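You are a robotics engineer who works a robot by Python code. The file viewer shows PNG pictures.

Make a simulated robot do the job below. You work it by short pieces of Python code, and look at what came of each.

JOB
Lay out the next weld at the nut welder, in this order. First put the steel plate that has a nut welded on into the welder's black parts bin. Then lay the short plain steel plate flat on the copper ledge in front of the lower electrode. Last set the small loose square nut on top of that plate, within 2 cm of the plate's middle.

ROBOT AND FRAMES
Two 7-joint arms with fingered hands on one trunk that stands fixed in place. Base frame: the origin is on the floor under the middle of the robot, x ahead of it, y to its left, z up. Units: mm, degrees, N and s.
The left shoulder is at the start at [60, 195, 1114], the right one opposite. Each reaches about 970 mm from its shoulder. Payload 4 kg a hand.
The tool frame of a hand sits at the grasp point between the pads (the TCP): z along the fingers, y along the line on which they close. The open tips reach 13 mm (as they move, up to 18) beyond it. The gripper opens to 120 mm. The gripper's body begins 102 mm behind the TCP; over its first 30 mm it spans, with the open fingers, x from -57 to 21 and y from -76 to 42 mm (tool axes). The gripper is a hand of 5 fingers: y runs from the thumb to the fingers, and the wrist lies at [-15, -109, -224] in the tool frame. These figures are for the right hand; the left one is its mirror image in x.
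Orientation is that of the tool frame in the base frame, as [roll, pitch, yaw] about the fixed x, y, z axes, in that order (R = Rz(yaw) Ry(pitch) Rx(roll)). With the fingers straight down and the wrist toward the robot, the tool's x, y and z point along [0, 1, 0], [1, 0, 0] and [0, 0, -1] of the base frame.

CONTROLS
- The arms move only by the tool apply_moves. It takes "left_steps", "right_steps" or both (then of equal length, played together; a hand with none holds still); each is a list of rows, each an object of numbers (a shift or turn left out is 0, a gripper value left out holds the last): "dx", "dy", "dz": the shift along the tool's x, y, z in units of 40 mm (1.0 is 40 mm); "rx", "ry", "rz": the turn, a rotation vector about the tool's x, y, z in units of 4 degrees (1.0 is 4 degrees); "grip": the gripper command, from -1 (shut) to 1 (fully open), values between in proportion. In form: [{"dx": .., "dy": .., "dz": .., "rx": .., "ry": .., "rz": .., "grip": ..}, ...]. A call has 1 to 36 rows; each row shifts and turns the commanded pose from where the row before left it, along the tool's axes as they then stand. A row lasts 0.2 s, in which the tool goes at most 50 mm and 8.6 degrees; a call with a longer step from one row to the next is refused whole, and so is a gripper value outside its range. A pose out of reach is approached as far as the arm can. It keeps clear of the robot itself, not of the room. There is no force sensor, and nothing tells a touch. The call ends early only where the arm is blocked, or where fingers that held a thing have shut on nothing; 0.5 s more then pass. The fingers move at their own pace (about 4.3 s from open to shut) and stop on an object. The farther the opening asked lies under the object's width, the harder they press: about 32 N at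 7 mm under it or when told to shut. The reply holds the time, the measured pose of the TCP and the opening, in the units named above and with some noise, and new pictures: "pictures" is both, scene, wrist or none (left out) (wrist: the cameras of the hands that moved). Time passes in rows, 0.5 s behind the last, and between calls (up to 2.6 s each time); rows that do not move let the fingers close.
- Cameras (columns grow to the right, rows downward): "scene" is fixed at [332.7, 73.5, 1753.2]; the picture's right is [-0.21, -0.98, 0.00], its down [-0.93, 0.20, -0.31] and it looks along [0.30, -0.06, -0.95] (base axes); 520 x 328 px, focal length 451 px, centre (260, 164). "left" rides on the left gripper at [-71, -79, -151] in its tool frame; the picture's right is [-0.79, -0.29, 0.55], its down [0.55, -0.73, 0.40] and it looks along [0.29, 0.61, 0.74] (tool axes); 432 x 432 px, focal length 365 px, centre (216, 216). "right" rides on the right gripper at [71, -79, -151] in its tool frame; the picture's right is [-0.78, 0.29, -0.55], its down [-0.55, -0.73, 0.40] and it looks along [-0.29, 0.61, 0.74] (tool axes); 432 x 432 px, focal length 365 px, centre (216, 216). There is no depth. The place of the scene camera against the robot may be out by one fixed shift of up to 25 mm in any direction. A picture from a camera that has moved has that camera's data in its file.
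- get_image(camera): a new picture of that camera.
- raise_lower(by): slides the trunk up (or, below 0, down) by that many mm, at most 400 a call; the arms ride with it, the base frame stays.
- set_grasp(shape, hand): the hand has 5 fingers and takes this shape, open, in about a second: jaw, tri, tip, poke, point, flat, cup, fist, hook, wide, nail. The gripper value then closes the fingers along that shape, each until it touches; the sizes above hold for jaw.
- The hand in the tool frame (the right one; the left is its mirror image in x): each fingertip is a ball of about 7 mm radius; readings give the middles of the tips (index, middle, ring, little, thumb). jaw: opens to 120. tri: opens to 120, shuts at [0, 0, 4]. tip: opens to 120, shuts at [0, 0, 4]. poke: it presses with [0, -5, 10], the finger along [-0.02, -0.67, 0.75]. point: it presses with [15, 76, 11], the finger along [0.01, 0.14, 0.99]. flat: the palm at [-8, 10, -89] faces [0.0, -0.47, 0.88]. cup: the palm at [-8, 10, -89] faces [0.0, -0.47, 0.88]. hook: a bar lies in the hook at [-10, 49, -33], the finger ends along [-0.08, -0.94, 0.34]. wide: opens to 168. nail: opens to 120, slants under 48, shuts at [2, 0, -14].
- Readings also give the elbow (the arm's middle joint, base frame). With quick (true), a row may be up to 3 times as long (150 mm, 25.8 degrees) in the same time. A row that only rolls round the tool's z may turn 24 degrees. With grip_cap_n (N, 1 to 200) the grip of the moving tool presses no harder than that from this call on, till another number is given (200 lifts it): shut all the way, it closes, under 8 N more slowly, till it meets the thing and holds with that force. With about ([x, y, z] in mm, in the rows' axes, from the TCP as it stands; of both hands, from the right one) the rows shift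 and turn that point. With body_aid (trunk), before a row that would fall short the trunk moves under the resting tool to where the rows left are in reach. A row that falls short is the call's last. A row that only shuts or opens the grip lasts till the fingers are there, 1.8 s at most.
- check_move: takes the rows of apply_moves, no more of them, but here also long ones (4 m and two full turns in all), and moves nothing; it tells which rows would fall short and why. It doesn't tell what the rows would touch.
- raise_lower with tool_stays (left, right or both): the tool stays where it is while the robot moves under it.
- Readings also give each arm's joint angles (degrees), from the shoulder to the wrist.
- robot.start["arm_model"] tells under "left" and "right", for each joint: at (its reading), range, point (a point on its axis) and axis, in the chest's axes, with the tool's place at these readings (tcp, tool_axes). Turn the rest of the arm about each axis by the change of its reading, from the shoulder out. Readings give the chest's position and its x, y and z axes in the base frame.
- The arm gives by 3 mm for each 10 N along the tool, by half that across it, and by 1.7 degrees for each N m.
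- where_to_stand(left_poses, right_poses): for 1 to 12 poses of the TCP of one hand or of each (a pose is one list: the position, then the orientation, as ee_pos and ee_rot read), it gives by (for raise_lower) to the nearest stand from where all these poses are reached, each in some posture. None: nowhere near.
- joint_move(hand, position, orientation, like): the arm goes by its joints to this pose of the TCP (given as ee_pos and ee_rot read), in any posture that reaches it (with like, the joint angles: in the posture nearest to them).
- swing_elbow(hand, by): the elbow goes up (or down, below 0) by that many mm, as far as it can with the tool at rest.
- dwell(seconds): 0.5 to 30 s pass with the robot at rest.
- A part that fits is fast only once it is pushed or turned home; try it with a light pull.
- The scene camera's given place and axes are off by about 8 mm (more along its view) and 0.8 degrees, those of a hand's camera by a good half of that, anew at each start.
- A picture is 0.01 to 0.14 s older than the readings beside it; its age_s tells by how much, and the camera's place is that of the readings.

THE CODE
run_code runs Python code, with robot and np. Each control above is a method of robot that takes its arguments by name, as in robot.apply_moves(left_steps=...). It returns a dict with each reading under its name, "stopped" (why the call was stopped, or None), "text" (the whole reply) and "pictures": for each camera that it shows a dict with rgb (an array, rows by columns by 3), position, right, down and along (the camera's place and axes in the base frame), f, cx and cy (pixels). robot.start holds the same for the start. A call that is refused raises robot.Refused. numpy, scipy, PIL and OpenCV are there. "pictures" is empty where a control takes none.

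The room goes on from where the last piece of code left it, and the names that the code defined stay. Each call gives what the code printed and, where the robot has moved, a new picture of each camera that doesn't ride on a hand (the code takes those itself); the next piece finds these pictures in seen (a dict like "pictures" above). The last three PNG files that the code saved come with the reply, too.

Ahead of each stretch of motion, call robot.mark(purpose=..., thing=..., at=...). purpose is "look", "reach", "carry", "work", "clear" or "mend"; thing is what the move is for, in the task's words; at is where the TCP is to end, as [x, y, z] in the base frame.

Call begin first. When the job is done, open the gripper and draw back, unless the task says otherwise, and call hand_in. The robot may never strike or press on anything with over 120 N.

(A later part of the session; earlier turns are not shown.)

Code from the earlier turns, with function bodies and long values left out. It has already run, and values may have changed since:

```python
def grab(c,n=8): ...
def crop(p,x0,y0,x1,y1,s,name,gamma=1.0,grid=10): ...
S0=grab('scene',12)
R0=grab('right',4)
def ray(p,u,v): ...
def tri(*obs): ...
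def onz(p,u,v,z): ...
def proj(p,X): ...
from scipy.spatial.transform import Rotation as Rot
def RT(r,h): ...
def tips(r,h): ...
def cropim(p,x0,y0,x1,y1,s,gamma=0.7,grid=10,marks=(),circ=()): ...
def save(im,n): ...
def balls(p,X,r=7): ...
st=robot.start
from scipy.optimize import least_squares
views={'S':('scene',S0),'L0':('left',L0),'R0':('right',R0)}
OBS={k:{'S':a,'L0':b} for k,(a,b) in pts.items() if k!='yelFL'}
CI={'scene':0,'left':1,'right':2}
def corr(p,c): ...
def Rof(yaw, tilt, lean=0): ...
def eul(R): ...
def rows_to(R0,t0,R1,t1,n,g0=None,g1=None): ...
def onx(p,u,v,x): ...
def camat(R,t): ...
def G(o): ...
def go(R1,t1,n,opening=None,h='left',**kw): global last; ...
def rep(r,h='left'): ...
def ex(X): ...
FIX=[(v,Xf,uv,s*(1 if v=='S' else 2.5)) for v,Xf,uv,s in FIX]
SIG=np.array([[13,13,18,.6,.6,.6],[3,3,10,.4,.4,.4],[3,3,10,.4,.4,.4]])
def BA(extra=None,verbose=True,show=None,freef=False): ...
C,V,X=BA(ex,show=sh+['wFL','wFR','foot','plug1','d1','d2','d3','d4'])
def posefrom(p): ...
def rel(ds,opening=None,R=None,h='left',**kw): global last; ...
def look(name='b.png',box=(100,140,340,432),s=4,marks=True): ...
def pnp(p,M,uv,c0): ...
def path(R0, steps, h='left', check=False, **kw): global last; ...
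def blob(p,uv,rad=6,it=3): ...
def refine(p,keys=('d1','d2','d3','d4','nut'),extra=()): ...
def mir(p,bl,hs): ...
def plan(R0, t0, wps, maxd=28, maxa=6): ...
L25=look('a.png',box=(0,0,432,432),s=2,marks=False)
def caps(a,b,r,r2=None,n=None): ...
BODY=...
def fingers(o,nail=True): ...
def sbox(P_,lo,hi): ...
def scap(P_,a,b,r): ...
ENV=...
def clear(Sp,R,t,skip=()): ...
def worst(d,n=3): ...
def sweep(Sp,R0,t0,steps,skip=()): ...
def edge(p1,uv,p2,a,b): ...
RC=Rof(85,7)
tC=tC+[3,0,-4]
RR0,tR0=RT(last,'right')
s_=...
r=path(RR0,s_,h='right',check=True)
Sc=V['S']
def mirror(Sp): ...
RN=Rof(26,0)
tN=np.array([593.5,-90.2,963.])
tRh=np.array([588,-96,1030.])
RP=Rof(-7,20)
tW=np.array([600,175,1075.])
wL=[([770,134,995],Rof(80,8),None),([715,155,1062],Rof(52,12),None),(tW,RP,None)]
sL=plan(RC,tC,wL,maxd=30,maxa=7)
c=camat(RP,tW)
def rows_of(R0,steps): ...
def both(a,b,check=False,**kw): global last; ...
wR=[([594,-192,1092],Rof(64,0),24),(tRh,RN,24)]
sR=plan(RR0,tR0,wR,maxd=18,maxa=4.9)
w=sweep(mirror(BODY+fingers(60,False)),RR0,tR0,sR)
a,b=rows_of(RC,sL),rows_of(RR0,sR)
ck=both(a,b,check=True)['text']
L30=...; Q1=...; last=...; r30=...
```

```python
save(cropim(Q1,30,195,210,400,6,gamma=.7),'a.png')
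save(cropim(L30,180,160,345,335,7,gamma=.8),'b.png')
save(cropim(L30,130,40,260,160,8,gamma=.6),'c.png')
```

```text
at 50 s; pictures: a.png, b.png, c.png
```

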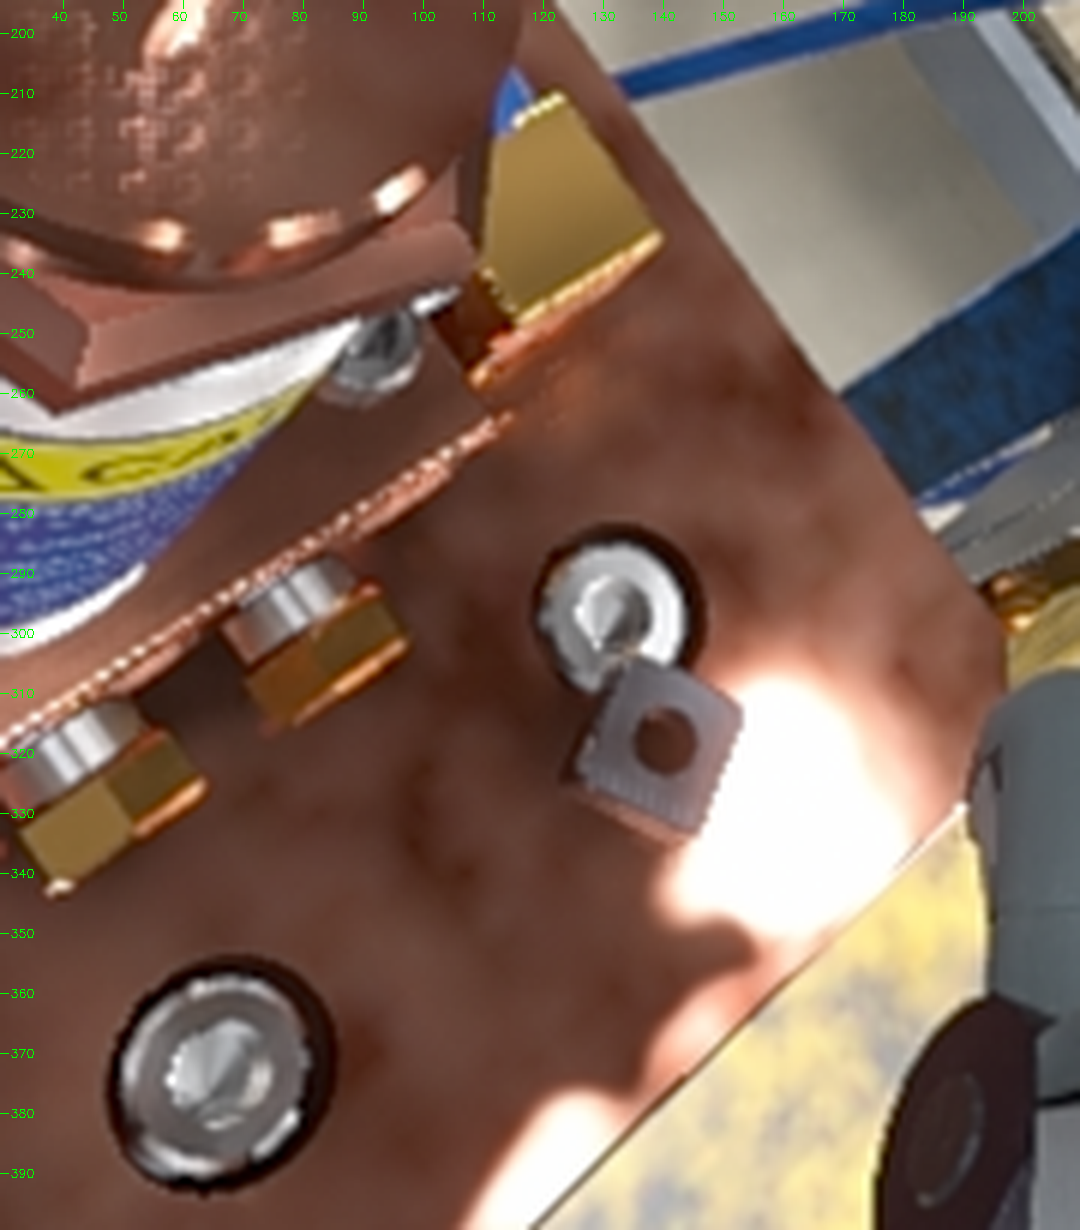

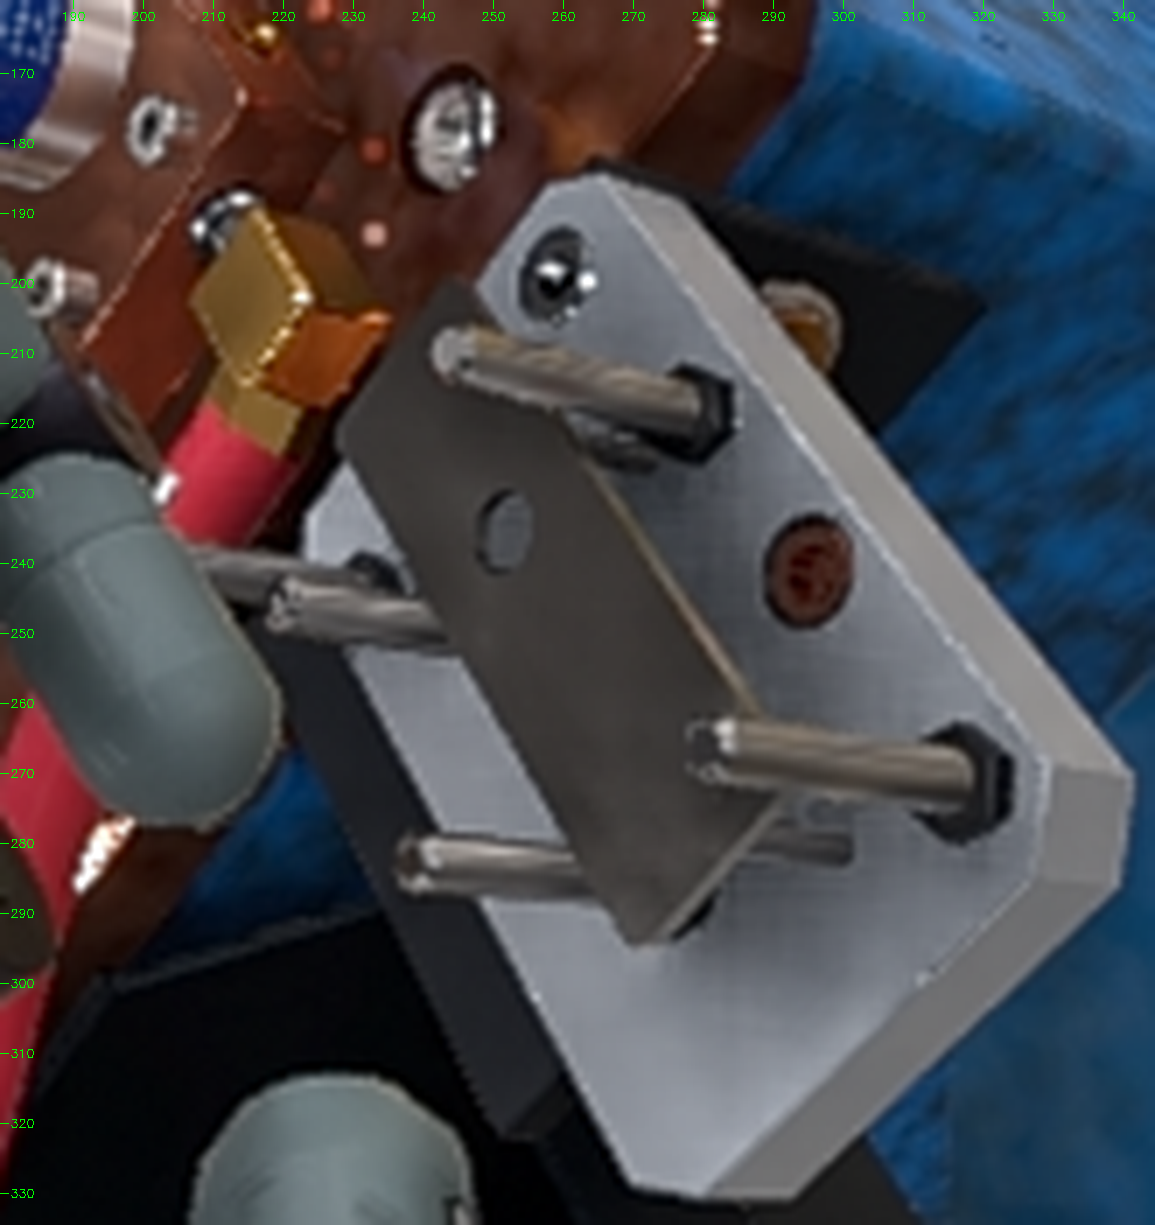

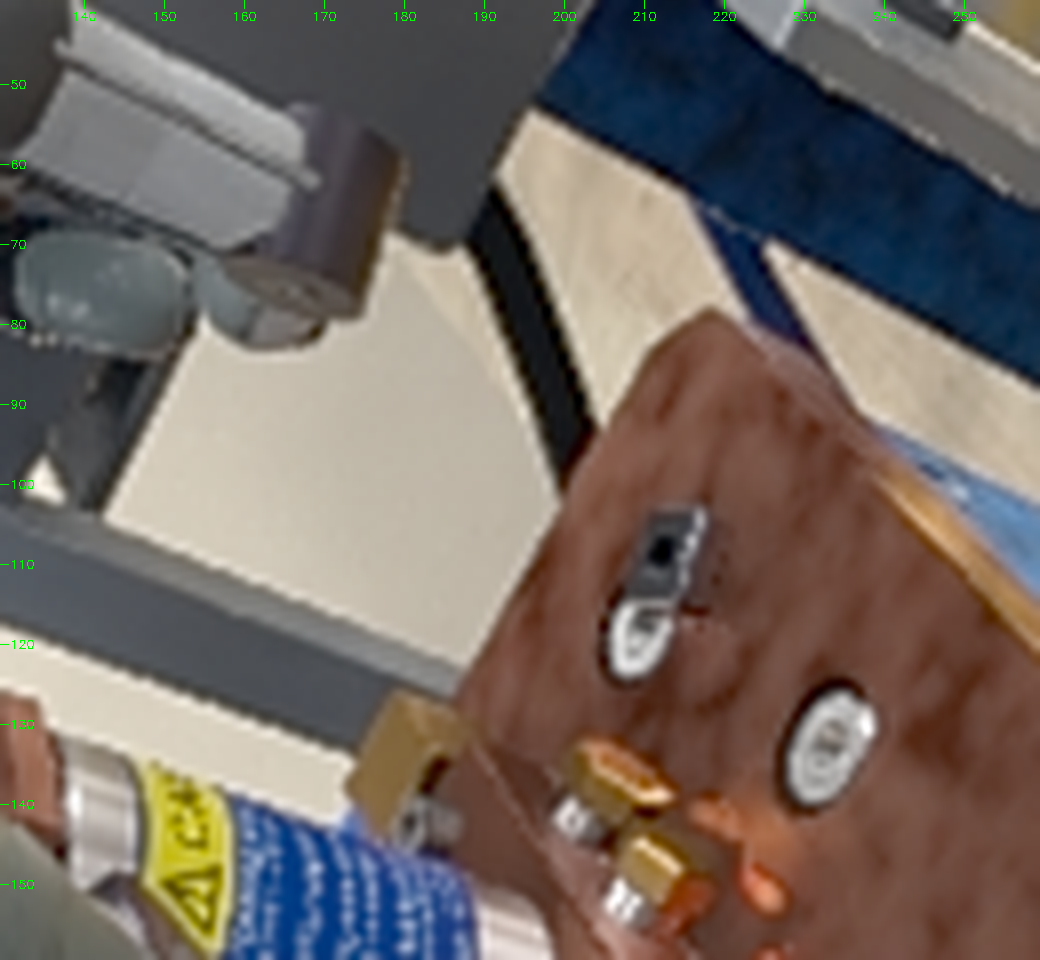

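```python
def BA(extra=None,show=None):
    names=[k for k in OBS if len(OBS[k])>1]
    X0=[tri(*[(corr(views[v][1],C[CI[views[v][0]]]),*uv) for v,uv in OBS[k].items()])[0] for k in names]
    vn=list(views);nv=len(vn)
    idx={v:[i for i,k in enumerate(names) if v in OBS[k]] for v in vn};uvs={v:np.array([OBS[names[i]][v] for i in idx[v]]).reshape(-1,2) for v in vn}
    def unpack(x):
        Cc=x[:18].reshape(3,6);D=x[18:18+6*nv].reshape(nv,6);Xa=x[18+6*nv:].reshape(-1,3)
        V={v:corr(views[v][1],Cc[CI[views[v][0]]]+(D[i] if views[v][0]!='scene' else 0)) for i,v in enumerate(vn)}
        return Cc,D,V,Xa
    def f(x):
        Cc,D,V,Xa=unpack(x)
        r=[(Cc/SIG).ravel(),(D/np.array([.7,.7,.7,.12,.12,.12])).ravel()]
        for v in vn: r.append(((proj(V[v],Xa[idx[v]])-uvs[v])/(0.5 if v[0]=='S' else 0.7)).ravel())
        for v,Xf,uv,s in FIX: r.append((proj(V[v],Xf)-uv)/s)
        if extra: r.append(np.array(extra(dict(zip(names,Xa)))))
        return np.concatenate(r)
    s=least_squares(f,np.concatenate([C.ravel(),np.zeros(6*nv),np.ravel(X0)]),loss='soft_l1',f_scale=1.5)
    Cc,D,V,Xa=unpack(s.x);X=dict(zip(names,Xa))
    sd=np.sqrt(np.diag(np.linalg.inv(s.jac.T@s.jac)))
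    with np.printoptions(precision=2): print(Cc,'\n',sd[:18].reshape(3,6),'cost',s.cost,'\n',dict(zip(vn,D)))
    for i,k in enumerate(names):
        if show is None or k in show: print(k,X[k],'sd',sd[18+6*nv+3*i:][:3],{v:round(float(np.linalg.norm(proj(V[v],X[k])-uv)),1) for v,uv in OBS[k].items()})
    return Cc,V,X
Cold,Xold=C.copy(),dict(X)
views['L30']=('left',L30);views['Q1']=('right',Q1)
for k,uv in {'hole':(251.5,235.3),'FR':(226.8,221.7),'NR':(244.3,198.8),'FL':(270.3,295.5),'cu':(295,241),'pinNM':(244.3,210),'pinNL':(280.5,266.5),'pinFM':(219.8,246),'pinFL':(238.3,283.2),'bs1':(186,200.7),'bs2':(200.8,177.8),'bs3':(181,142.3),'blkNL':(214.3,173),'nut':(212.3,108.2),'scrL':(244.2,178.7),'scrR':(209.4,119),'brL':(223.3,202.5),'brL2':(216.7,189.3),'ledgeNR':(218.7,78)}.items():OBS[k]['L30']=uv
for k,uv in {'nut':(140.3,318),'scrR':(131.8,297.3),'blkNR':(112,264.5),'brR':(139.5,233.7),'brR2':(115,248.5),'bs3':(93,251),'pintip':(81.5,143)}.items():OBS[k]['Q1']=uv
OBS['scrM']={'Q1':(65.7,374),'L30':(233.4,133),'L25':(340.5,224.5)}
OBS['scrM'].pop('L25')
C,V,X=BA(ex,show=['hole','FR','NR','FL','NL','nut','scrR','scrM','scrL','blkNR','pintip','pinNL','brR','bs3','wnut'])
z=X['nut'][2];print([onz(V['Q1'],*uv,z) for uv in [(135,302.5),(154.3,312.5),(145.3,333.5),(124.8,323.5)]])
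print('right tips from two cams: idx',tri((V['Q1'],229.5,250),(V['L30'],146.5,76.5)),'thumb',tri((V['Q1'],210.5,325),(V['L30'],161.5,75)),tips(r30,'right')[[0,4]])
```

```text
[[ 0.44 -0.06 12.99  0.12  0.55 -0.13]
 [-2.31  1.97 14.46  0.02  0.34 -0.18]
 [-0.6   3.13  3.7   0.2  -0.01 -0.17]] 
 [[2.81 2.82 2.1  0.21 0.22 0.16]
 [1.45 1.22 1.51 0.2  0.2  0.17]
 [1.51 1.23 2.62 0.22 0.23 0.33]] cost 46.45282706542682 
 {'S': array([-0., -0., -0.,  0.,  0., -0.]), 'L0': array([-0.11,  0.12, -0.28, -0.01, -0.03, -0.  ]), 'R0': array([ 0.06,  0.12, -0.01, -0.02, -0.01,  0.  ]), 'L2': array([ 0.52,  0.1 , -0.03,  0.02,  0.05, -0.01]), 'L3': array([ 0.19, -0.41, -0.12,  0.02,  0.01, -0.06]), 'L4': array([-0.47,  0.26,  0.2 , -0.  , -0.04, -0.02]), 'L30': array([-0.22,  0.01,  0.28, -0.03,  0.04,  0.08]), 'Q1': array([-0.09,  0.02,  0.02,  0.04,  0.01, -0.02])}
hole [ 614.5   96.7 1004.5] sd [1.1 0.9 1.9] {'S': 0.7, 'L0': 0.6, 'L2': 0.8, 'L30': 0.6}
FR [ 626.4   68.5 1005. ] sd [1.1 0.9 2. ] {'S': 0.7, 'L0': 0.4, 'L2': 0.5, 'L30': 0.2}
NR [ 602.5   68.2 1004.2] sd [1.  0.9 1.9] {'S': 0.3, 'L0': 0.5, 'L2': 1.0, 'L30': 0.2}
FL [ 626.   141.8 1004.5] sd [1.1 0.9 2. ] {'S': 0.1, 'L0': 0.1, 'L30': 0.0}
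NL [ 601.2  141.7 1004.6] sd [1.2 0.9 2.1] {'S': 0.4, 'L0': 0.7, 'L2': 0.1}
pinNL [ 597.4  144.3 1021.5] sd [1.  0.9 1.9] {'S': 0.6, 'L0': 0.5, 'L2': 0.9, 'L30': 0.2}
wnut [603.4 -38.3 970.4] sd [1.4 1.  2.1] {'S': 0.1, 'L2': 0.1, 'L3': 0.2, 'L4': 0.2}
nut [592.4 -89.5 971.1] sd [1.1 1.1 1.9] {'S': 0.2, 'L2': 0.5, 'L3': 0.1, 'L4': 0.1, 'L30': 0.4, 'Q1': 0.3}
scrL [613.5   9.5 962.4] sd [1.2 1.  2.2] {'S': 0.1, 'L2': 0.4, 'L30': 0.6}
scrR [605.1 -96.2 963.3] sd [1.1 1.2 2.1] {'S': 0.2, 'L2': 0.8, 'L30': 1.0, 'Q1': 0.4}
blkNR [626.9 -88.  983.5] sd [1.1 1.  1.9] {'S': 0.2, 'L2': 0.7, 'L3': 0.3, 'L4': 0.1, 'Q1': 0.1}
pintip [ 651.9  -49.9 1090. ] sd [1.5 1.1 2. ] {'S': 0.2, 'L2': 0.2, 'Q1': 0.1}
bs3 [638.  -80.6 988.9] sd [1.1 1.  2. ] {'S': 0.3, 'L2': 1.5, 'L3': 0.3, 'L30': 0.3, 'Q1': 0.6}
brR [ 634.  -114.3  982.8] sd [1.2 1.2 2.2] {'S': 0.4, 'L2': 0.1, 'Q1': 0.3}
scrM [593.6 -42.9 963.6] sd [1.1 1.3 2.2] {'Q1': 0.0, 'L30': 0.0}
[array([601.6, -92.1, 971.1]), array([589.8, -98.5, 971.1]), array([583.8, -86.5, 971.1]), array([595.7, -80. , 971.1])]
right tips from two cams: idx (array([ 597.6, -114.3, 1042.2]), [0.6, 0.6]) thumb (array([ 579.9,  -78.8, 1044.4]), [0.7, 0.7]) [[ 596.8 -114.9 1042. ]
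 [ 578.9  -79.5 1043.9]]
at 50 s; pictures: none, as the robot has not moved
```

```python
RN2=Rof(27.5,0)
Qs=[(st,R0),(r30,Q1)]
def mountR():
    global MBr,Mpr
    MBr=np.mean([RT(r,'right')[0].T@np.array([p['right'],p['down'],p['along']]).T for r,p in Qs],0)
    Mpr=np.mean([RT(r,'right')[0].T@(p['position']-RT(r,'right')[1]) for r,p in Qs],0)
def poseR(p):
    R=np.array([p['right'],p['down'],p['along']]).T@np.linalg.inv(MBr);return R,p['position']-R@Mpr
mountR();print(Mpr,poseR(Q1)[1])
t0=np.array([587.4,-97.6,1029.7]);tN1=np.array([590.5,-90.6,972.])
robot.mark(purpose='reach',thing='small loose square nut',at=[590.5,-90.6,963])
path(RN,plan(RN,t0,[([590,-91.5,992],RN2,None),(tN1,RN2,None)],maxd=18),h='right')
Q2=grab('right',8);L31=grab('left',8);r31=last;Qs.append((last,Q2));mountR();print(poseR(Q2)[1])
KQ=['nut','scrR','scrM','blkNR','brR','brR2']
pc=corr(Q2,C[2]);print({k:proj(pc,X[k]) for k in KQ})
save(cropim(Q2,110,170,300,400,5,gamma=.7,marks=[proj(pc,X[k]) for k in KQ]),'a.png')
save(cropim(L31,160,60,260,150,10,gamma=.6),'c.png')
```

```text
[  70.4  -79.7 -150.2] [ 586.6  -98.  1030.1]
51.6 stopped None [590.1, -88.8, 972.7] [-179.9, 0.0, 27.5] open 24.6 
 tips [[600.3, -105.2, 985.1], [581.4, -70.4, 987.2]] tool [[1.5, 19.2, -12.4], [0.8, -20.4, -14.5]] 
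 q [-27.0, 36.2, 0.5, 111.6, -64.3, 65.2, 133.5] elbow [274.2, -184.1, 1398.1] chest [2.1, 0.7, 1112.9]
[589.6 -90.3 973.5]
{'nut': array([200.9, 291.3]), 'scrR': array([187.8, 267.3]), 'scrM': array([116.6, 353.6]), 'blkNR': array([170.9, 223.7]), 'brR': array([199.1, 191.5]), 'brR2': array([173.4, 205.5])}
at 52 s; pictures: scene, a.png, c.png
```

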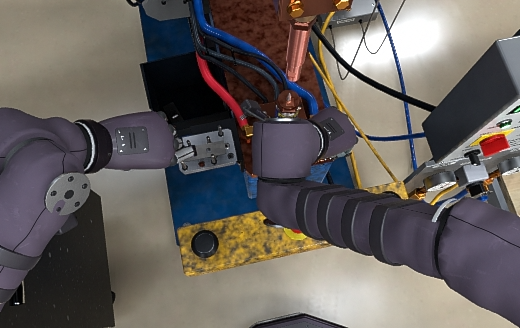

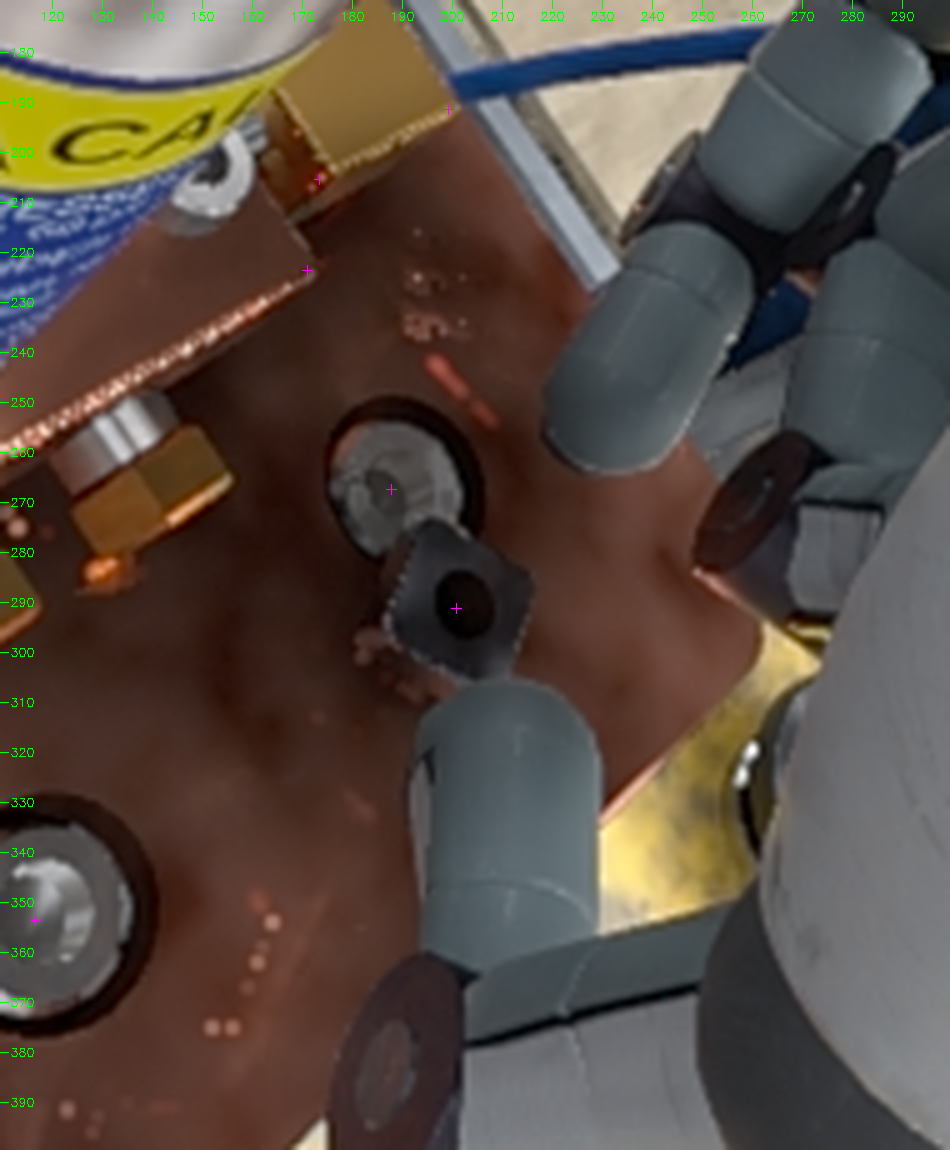

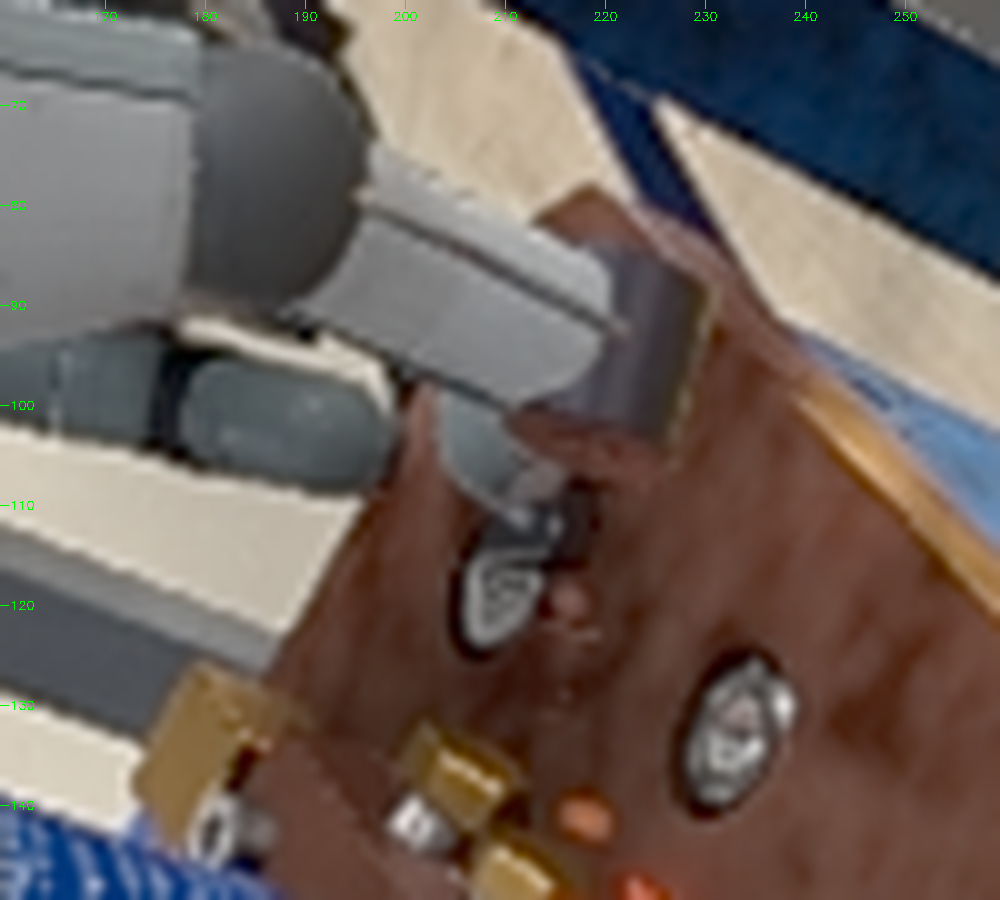

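```python
def shiftcam(pc,obs):
    f=lambda x:np.concatenate([x/np.array([1,1,1,.12,.12,.12])]+[(proj(corr(pc,x),P_)-uv)/.4 for P_,uv in obs])
    s=least_squares(f,np.zeros(6));return corr(pc,s.x),s.x
pc,dx=shiftcam(corr(Q2,C[2]),[(X['nut'],(202.5,290.5)),(X['brR'],(200.5,191.5)),(X['blkNR'],(173,223.8)),(X['scrR'],(189,267.3))])
a=tri((pc,232.5,249.5),(V['L30'],193,102.5));b=tri((pc,210.5,324),(V['L30'],210,104));print(a,b,(a[0]+b[0])/2,poseR(corr(Q2,dx))[1])
rel([[.3,0,-6],[.2,0,-4.5],[0,0,-2.5]],R=RN2,h='right')
Q3=grab('right',8);r32=last;Qs.append((last,Q3));mountR();print(poseR(Q3)[1])
pe=dict(pc);pe['position']=pc['position']+[.5,0,-13];print('expected if free',{k:proj(pe,X[k]) for k in KQ})
save(cropim(Q3,110,170,300,400,5,gamma=.6,marks=[proj(pe,X[k]) for k in KQ]),'a.png')
save(cropim(grab('left',8),160,60,260,150,10,gamma=.6),'c.png')
```

```text
(array([ 600.6, -109.4,  984. ]), [0.1, 0.1]) (array([583. , -70.9, 988.4]), [1.2, 1.2]) [591.8 -90.1 986.2] [590.  -89.3 973.7]
52.8 stopped None [590.2, -91.0, 958.6] [-179.8, 0.0, 27.5] open 24.6 
 tips [[600.4, -107.4, 970.9], [581.5, -72.6, 973.2]] tool [[1.5, 19.2, -12.4], [0.8, -20.4, -14.5]] 
 q [-26.9, 37.4, 0.0, 112.0, -65.2, 64.0, 134.9] elbow [276.6, -176.5, 1394.3] chest [2.1, 0.7, 1112.9]
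[590.3 -89.5 959.3]
expected if free {'nut': array([217.7, 284.9]), 'scrR': array([203. , 260.2]), 'scrM': array([131.2, 349.9]), 'blkNR': array([187.1, 213.2]), 'brR': array([215. , 180.5]), 'brR2': array([189.2, 194.3])}
at 53 s; pictures: scene, a.png, c.png
```

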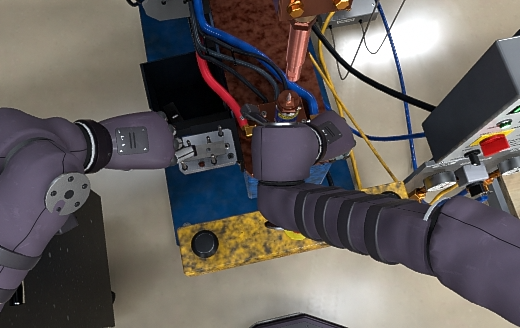

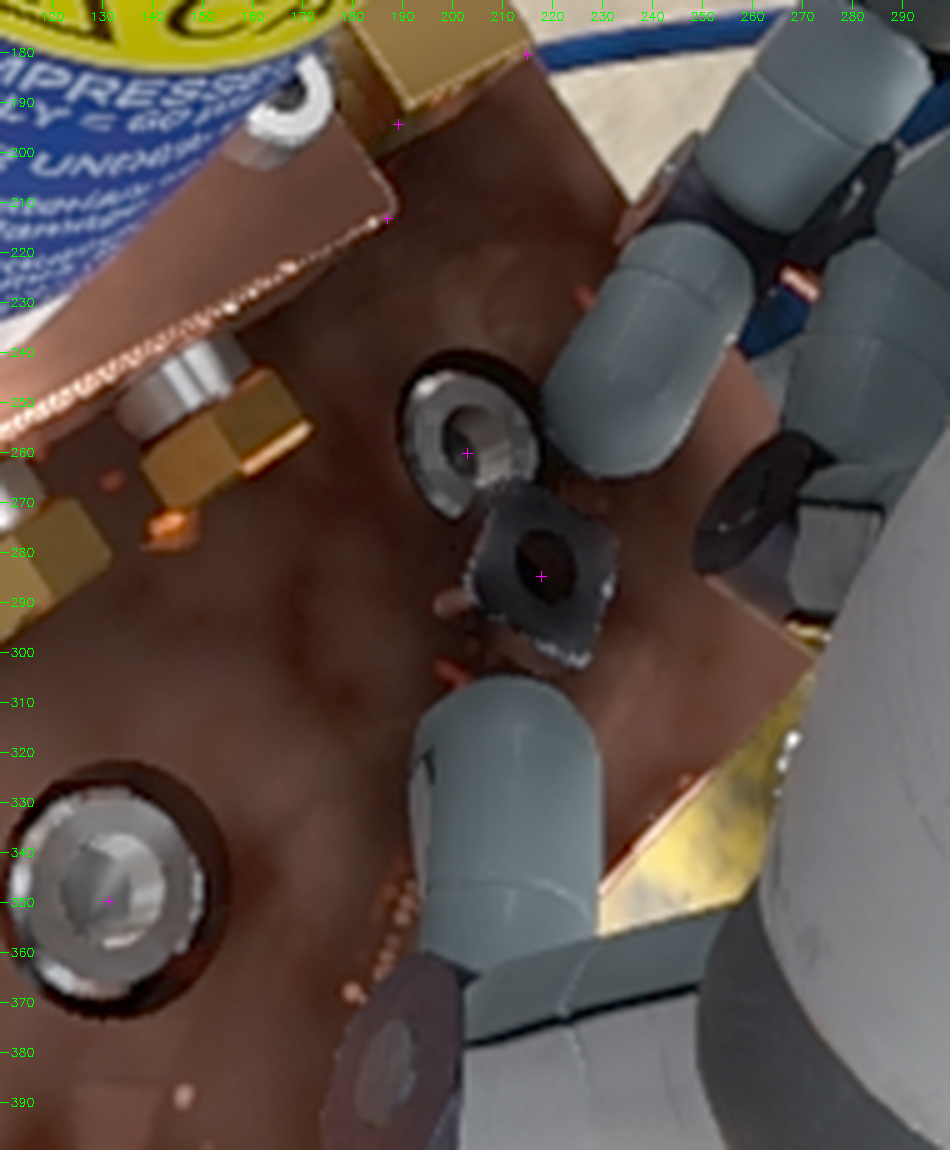

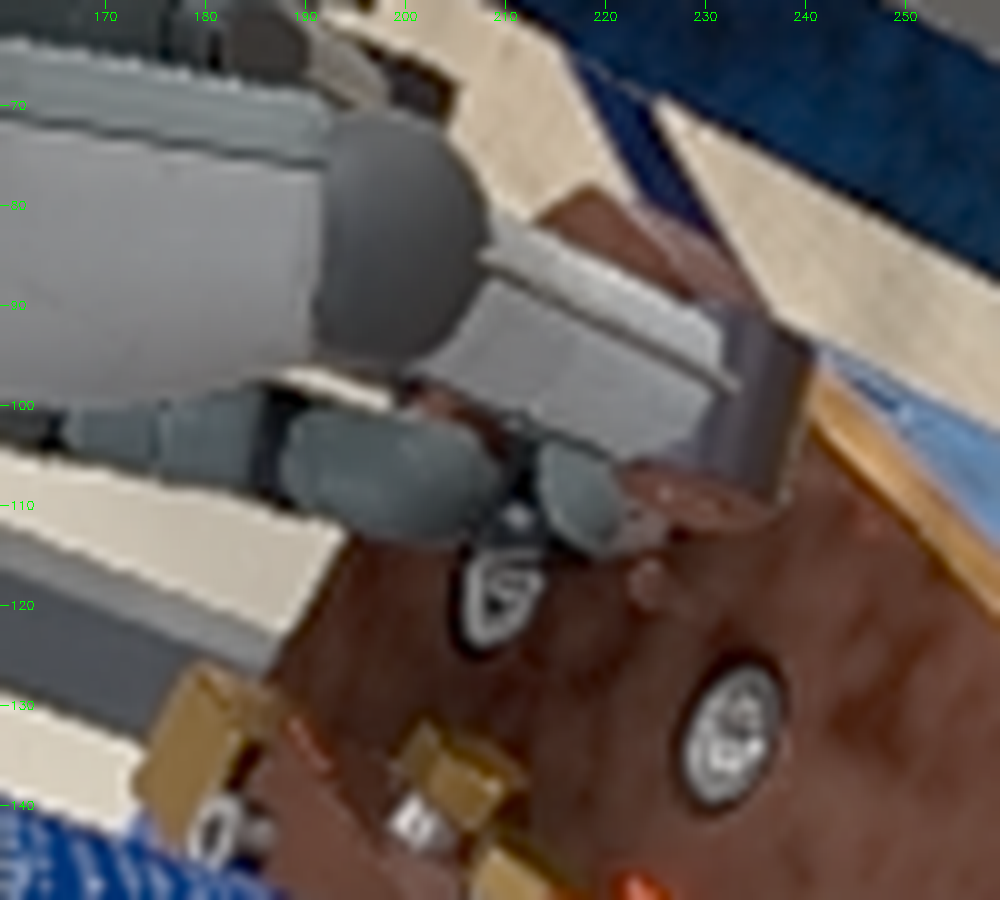

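```python
rel([[0,0,-2.4],[0,0,0],[0,0,0]],opening=[None,0,0],R=RN2,h='right',grip_cap_n=5)
Q4=grab('right',8);r33=last;print(poseR(Q4)[1])
robot.mark(purpose='carry',thing='small loose square nut',at=[560,-215,1060])
if last['right_opening']>5:
    rel([[0,0,6],[0,0,8],[0,0,8]],R=RN2,h='right')
Q5=grab('right',8);r34=last;print(poseR(Q5)[1])
save(np.hstack([cropim(p,150,190,290,380,5,gamma=.6) for p in (Q4,Q5)]),'a.png')
L32=grab('left',8)
save(cropim(L32,160,60,260,150,10,gamma=.6),'c.png')
```

```text
54.6 stopped None [591.0, -90.3, 958.4] [-179.9, -0.1, 27.5] open 10.4 
 tips [[597.9, -100.5, 972.2], [586.9, -77.6, 973.4]] tool [[1.4, 12.2, -13.8], [2.3, -13.2, -15.0]] 
 q [-26.9, 37.6, -0.1, 112.0, -65.4, 63.8, 135.1] elbow [278.0, -178.5, 1393.5] chest [2.0, 0.8, 1112.9]
[591.5 -90.2 957.2]
55.9 stopped None [591.2, -91.4, 979.7] [-179.8, 0.0, 27.5] open 9.4 
 tips [[598.5, -100.7, 992.6], [587.2, -78.7, 994.7]] tool [[2.2, 11.6, -12.9], [2.3, -13.2, -15.0]] 
 q [-27.4, 35.8, 0.4, 111.1, -63.7, 65.7, 132.6] elbow [270.1, -185.0, 1397.2] chest [2.1, 0.7, 1112.9]
[590.6 -90.5 978.1]
at 56 s; pictures: scene, a.png, c.png
```

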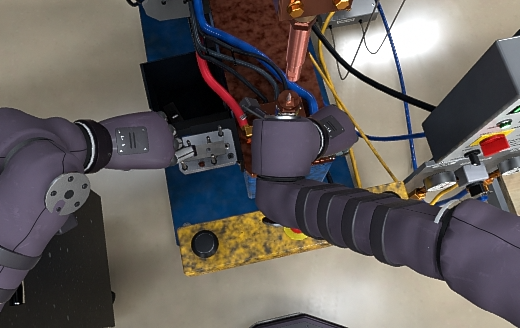

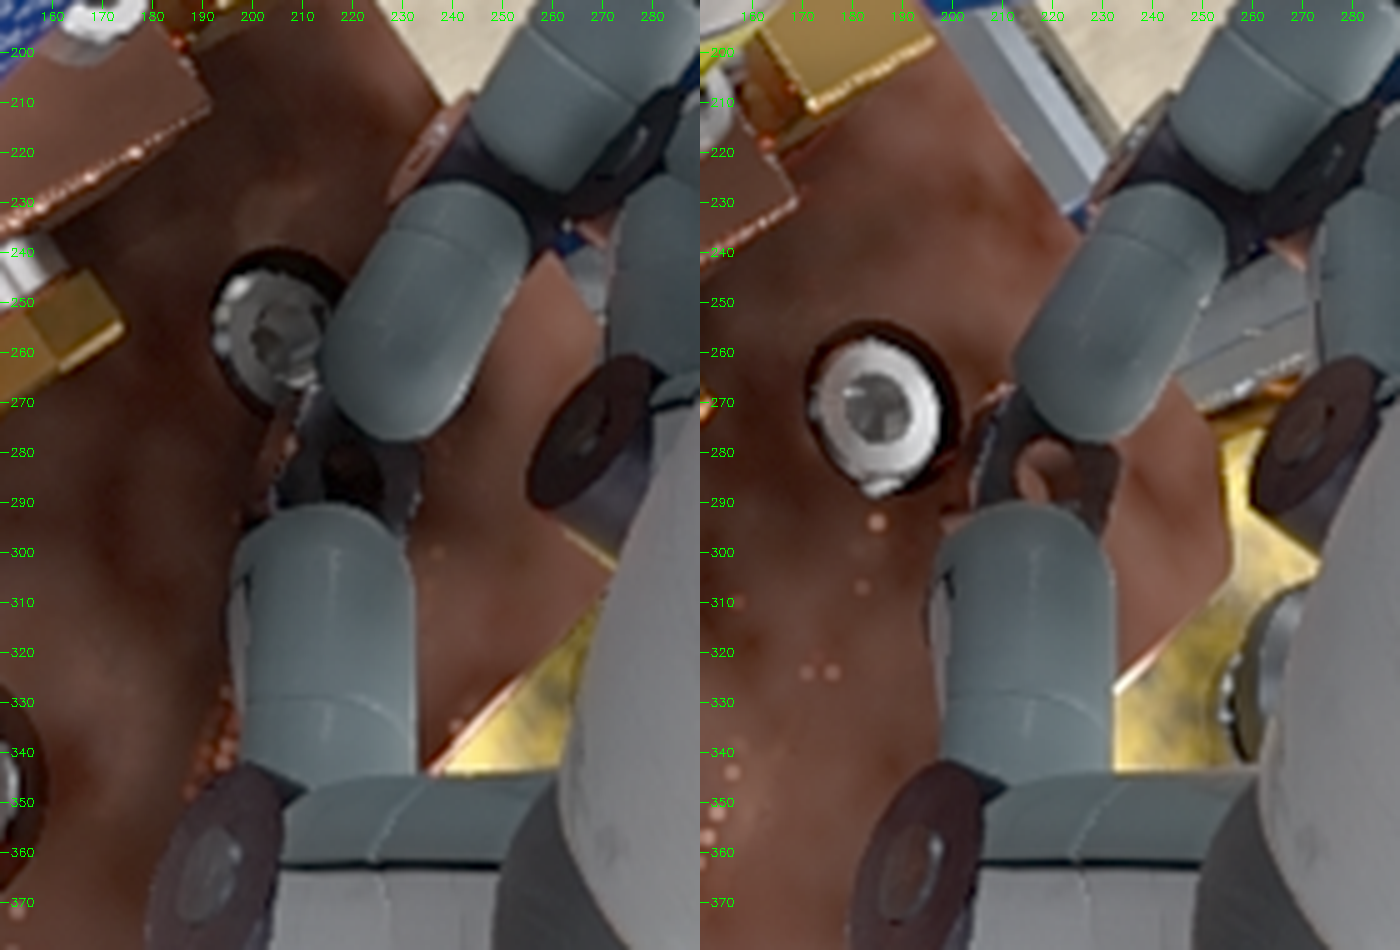

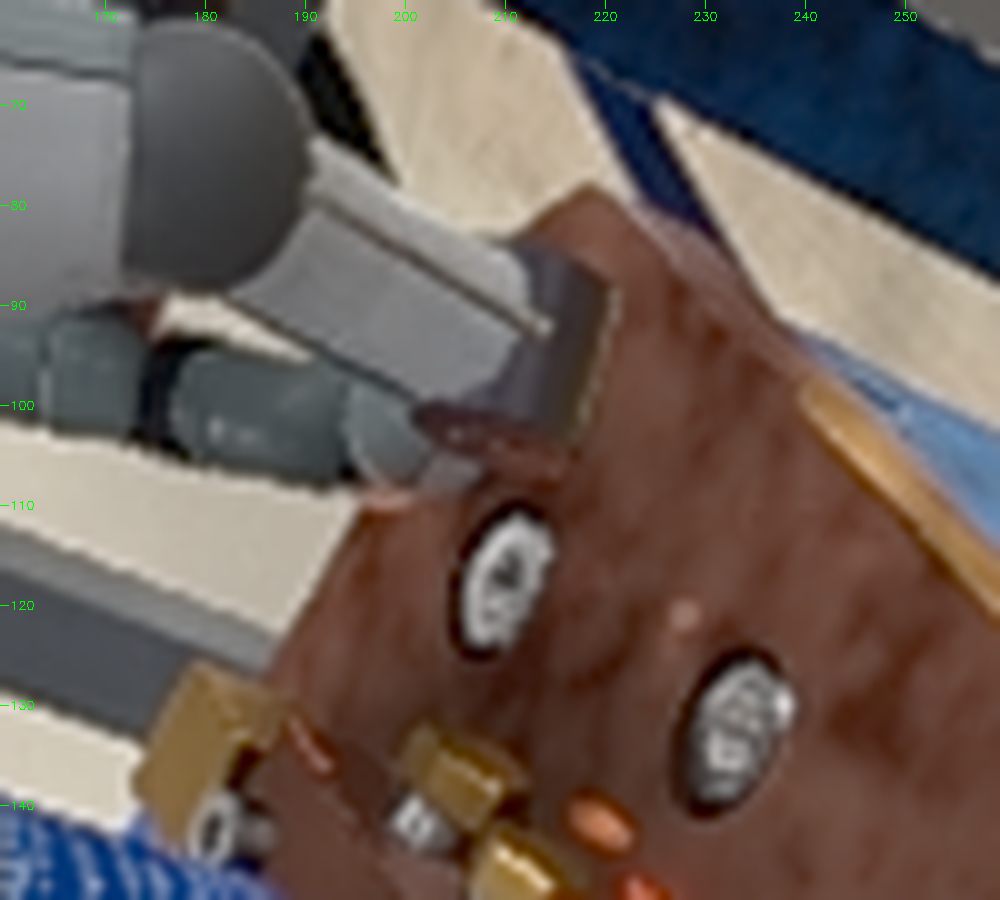

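```python
tNup=np.array([590.8,-90.6,979.]);RK=Rof(38,0);tK=np.array([588,-218,1025.])
sR=plan(RN2,tNup,[([590,-110,1003],Rof(29,0),None),(tK,RK,None)],maxd=20)
tP=np.array([612.5,105.2,1009.5]);tPh=tP+[-2,0,22]
tW0=np.array([598.5,173.5,1075.7])
sL=plan(RP,tW0,[([605,125,1062],RP,87),(tPh,RP,87)],maxd=12.5)
print(len(sR),len(sL),sweep(mirror(BODY+fingers(10)),RN2,tNup,sR),sweep(BODY+fingers(100,False),RP,tW0,sL))
def between(A,Ra,ta,B,Rb,tb):
    A=np.array(A);B=np.array(B);a=A[:,:3]@Ra.T+ta;b=B[:,:3]@Rb.T+tb
    return float((np.linalg.norm(a[:,None]-b[None],axis=2)-A[:,3][:,None]-B[:,3][None]).min())
print('hands',between(BODY+fingers(90,False),RP,np.array([590,-48,1015]),mirror(BODY+fingers(10)),RK,tK))
a,b=rows_of(RP,sL),rows_of(RN2,sR)
ck=both(a,b,check=True)['text'];print(ck)
ck2=path(RP,plan(RP,tW0,[(tPh,RP,None),(tP,RP,None),(tP+[0,0,40],RP,None),([590,20,1045],RP,None),([590,-48,1010],RP,None),([590,-48,975],RP,None)]),check=True)['text'];print(ck2)
if ck.startswith('every') and ck2.startswith('every'):
    robot.mark(purpose='reach',thing='short plain steel plate',at=tP.tolist())
    last=robot.set_grasp(shape='tip',hand='left')
    both(a,b)
    L33=grab('left',8);r35=last;print(posefrom(L33)[1])
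    KP=['FL','NL','NR','FR','hole','cu','pinNL','pinNM','pinFM','pinFL']
    pc=corr(L33,C[1]);print({k:proj(pc,X[k]) for k in KP})
    save(cropim(L33,130,150,400,432,4,gamma=.7,marks=[proj(pc,X[k]) for k in KP],circ=balls(pc,tips(last,'left')[[0,4]])),'a.png')
    save(cropim(grab('right',4),150,190,290,380,4,gamma=.6),'b.png')
    save(cropim(grab('scene',6),140,100,270,200,8),'c.png')
```

```text
9 9 [('upper', 9.8), ('arm', 26.9), ('brassR', 27.9), ('plugs', 27.9), ('block', 28.9)] [('pinNL', 17.8), ('pinFL', 25.5), ('pinNM', 31.6), ('fix', 32.8), ('pinFRtop', 36.6)]
hands 35.32288197885997
every row is in reach
left fingertips at the last pose, as now bent (base frame): [[604.0, 89.0, 1043.0], [601.0, 114.0, 1086.0], [613.0, 115.0, 1101.0], [622.0, 114.0, 1113.0], [608.0, 123.0, 1044.0]]
right fingertips at the last pose, as now bent (base frame): [[596.0, -224.0, 1039.0], [577.0, -217.0, 1093.0], [563.0, -225.0, 1101.0], [553.0, -233.0, 1107.0], [581.0, -205.0, 1040.0]]
left hand would fall short: row 9, 10, 11 (row 9: the arm would meet the other arm; short by 14.0 mm and 0.0 degrees; the last pose is in reach with the trunk moved by 50.0 mm; with body_aid the robot looks for a place from which the rows are in reach)
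left fingertips at the last pose, as now bent (base frame): [[584.0, -64.0, 986.0], [581.0, -39.0, 1029.0], [593.0, -38.0, 1044.0], [602.0, -39.0, 1056.0], [588.0, -30.0, 987.0]]
at 56 s; pictures: scene
```

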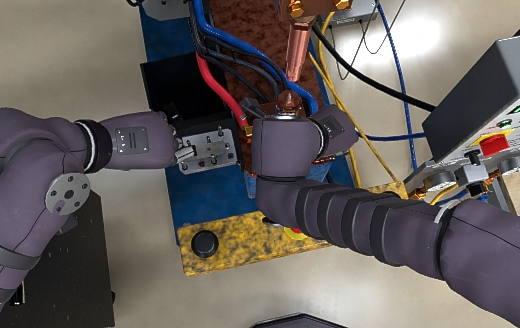

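```python
RK=Rof(42,0);tK=np.array([585,-218,1022.])
sR=plan(RN2,tNup,[([586,-112,1000],Rof(36,0),None),(tK,RK,None)],maxd=20)
w=sweep(mirror(BODY+fingers(10)),RN2,tNup,sR);print(len(sR),w)
print('hands',between(BODY+fingers(90,False),RP,np.array([590,-48,1015]),mirror(BODY+fingers(10)),RK,tK))
a,b=rows_of(RP,sL),rows_of(RN2,sR)
a2=rows_of(RP,plan(RP,tPh,[(tP,RP,None),(tP+[0,0,40],RP,None),([590,20,1045],RP,None),([590,-48,1010],RP,None),([590,-48,975],RP,None)]))
ck=both(a+a2,b,check=True)['text'];print(ck)
if ck.startswith('every') and w[0][1]>15:
    robot.mark(purpose='reach',thing='short plain steel plate',at=tP.tolist())
    last=robot.set_grasp(shape='tip',hand='left')
    both(a,b)
    L33=grab('left',8);r35=last;print(posefrom(L33)[1])
    KP=['FL','NL','NR','FR','hole','cu','pinNL','pinNM','pinFM','pinFL']
    pc=corr(L33,C[1]);print({k:proj(pc,X[k]) for k in KP})
    save(cropim(L33,130,150,400,432,4,gamma=.7,marks=[proj(pc,X[k]) for k in KP],circ=balls(pc,tips(last,'left')[[0,4]])),'a.png')
    save(cropim(grab('right',4),150,190,290,380,4,gamma=.6),'b.png')
    save(cropim(grab('scene',6),140,100,270,200,8),'c.png')
```

```text
9 [('upper', 24.0), ('arm', 25.8), ('brassR', 27.6), ('plugs', 29.1), ('block', 29.6)]
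hands 33.56175074756213
every row is in reach
left fingertips at the last pose, as now bent (base frame): [[584.0, -64.0, 985.0], [581.0, -39.0, 1029.0], [593.0, -39.0, 1044.0], [602.0, -39.0, 1056.0], [588.0, -30.0, 987.0]]
right fingertips at the last pose, as now bent (base frame): [[593.0, -224.0, 1036.0], [574.0, -218.0, 1091.0], [561.0, -227.0, 1099.0], [551.0, -236.0, 1105.0], [577.0, -206.0, 1038.0]]
59.3 stopped None [611.3, 104.5, 1031.6] [-179.8, -20.1, -7.0] open 86.1 
 tips [[606.5, 55.1, 1026.9], [618.4, 155.0, 1028.3]] tool [[-0.4, 49.6, 4.7], [-0.3, -51.0, 3.6]] 
 q [49.7, 53.0, 84.8, 108.5, -52.3, 52.2, -55.1] elbow [274.1, 446.0, 1246.0] chest [1.6, 0.2, 1114.1]
59.3 stopped None [583.6, -218.4, 1022.8] [179.9, 0.3, 41.6] open 9.2 
 tips [[593.0, -225.6, 1035.7], [575.7, -207.0, 1036.8]] tool [[2.2, 11.6, -12.9], [1.6, -13.7, -14.0]] 
 q [-18.3, 18.6, -5.0, 122.7, -74.5, 51.5, 114.1] elbow [200.6, -262.3, 1431.3] chest [1.6, 0.2, 1114.1]
[ 611.6  105.6 1031.5]
{'FL': array([288.1, 391.6]), 'NL': array([324. , 360.1]), 'NR': array([248.7, 239.2]), 'FR': array([224.9, 268.6]), 'hole': array([258.7, 294.3]), 'cu': array([321.7, 304.5]), 'pinNL': array([307.3, 363. ]), 'pinNM': array([249.9, 261.4]), 'pinFM': array([213.9, 308.8]), 'pinFL': array([240.9, 372.1])}
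at 59 s; pictures: scene, a.png, b.png, c.png
```

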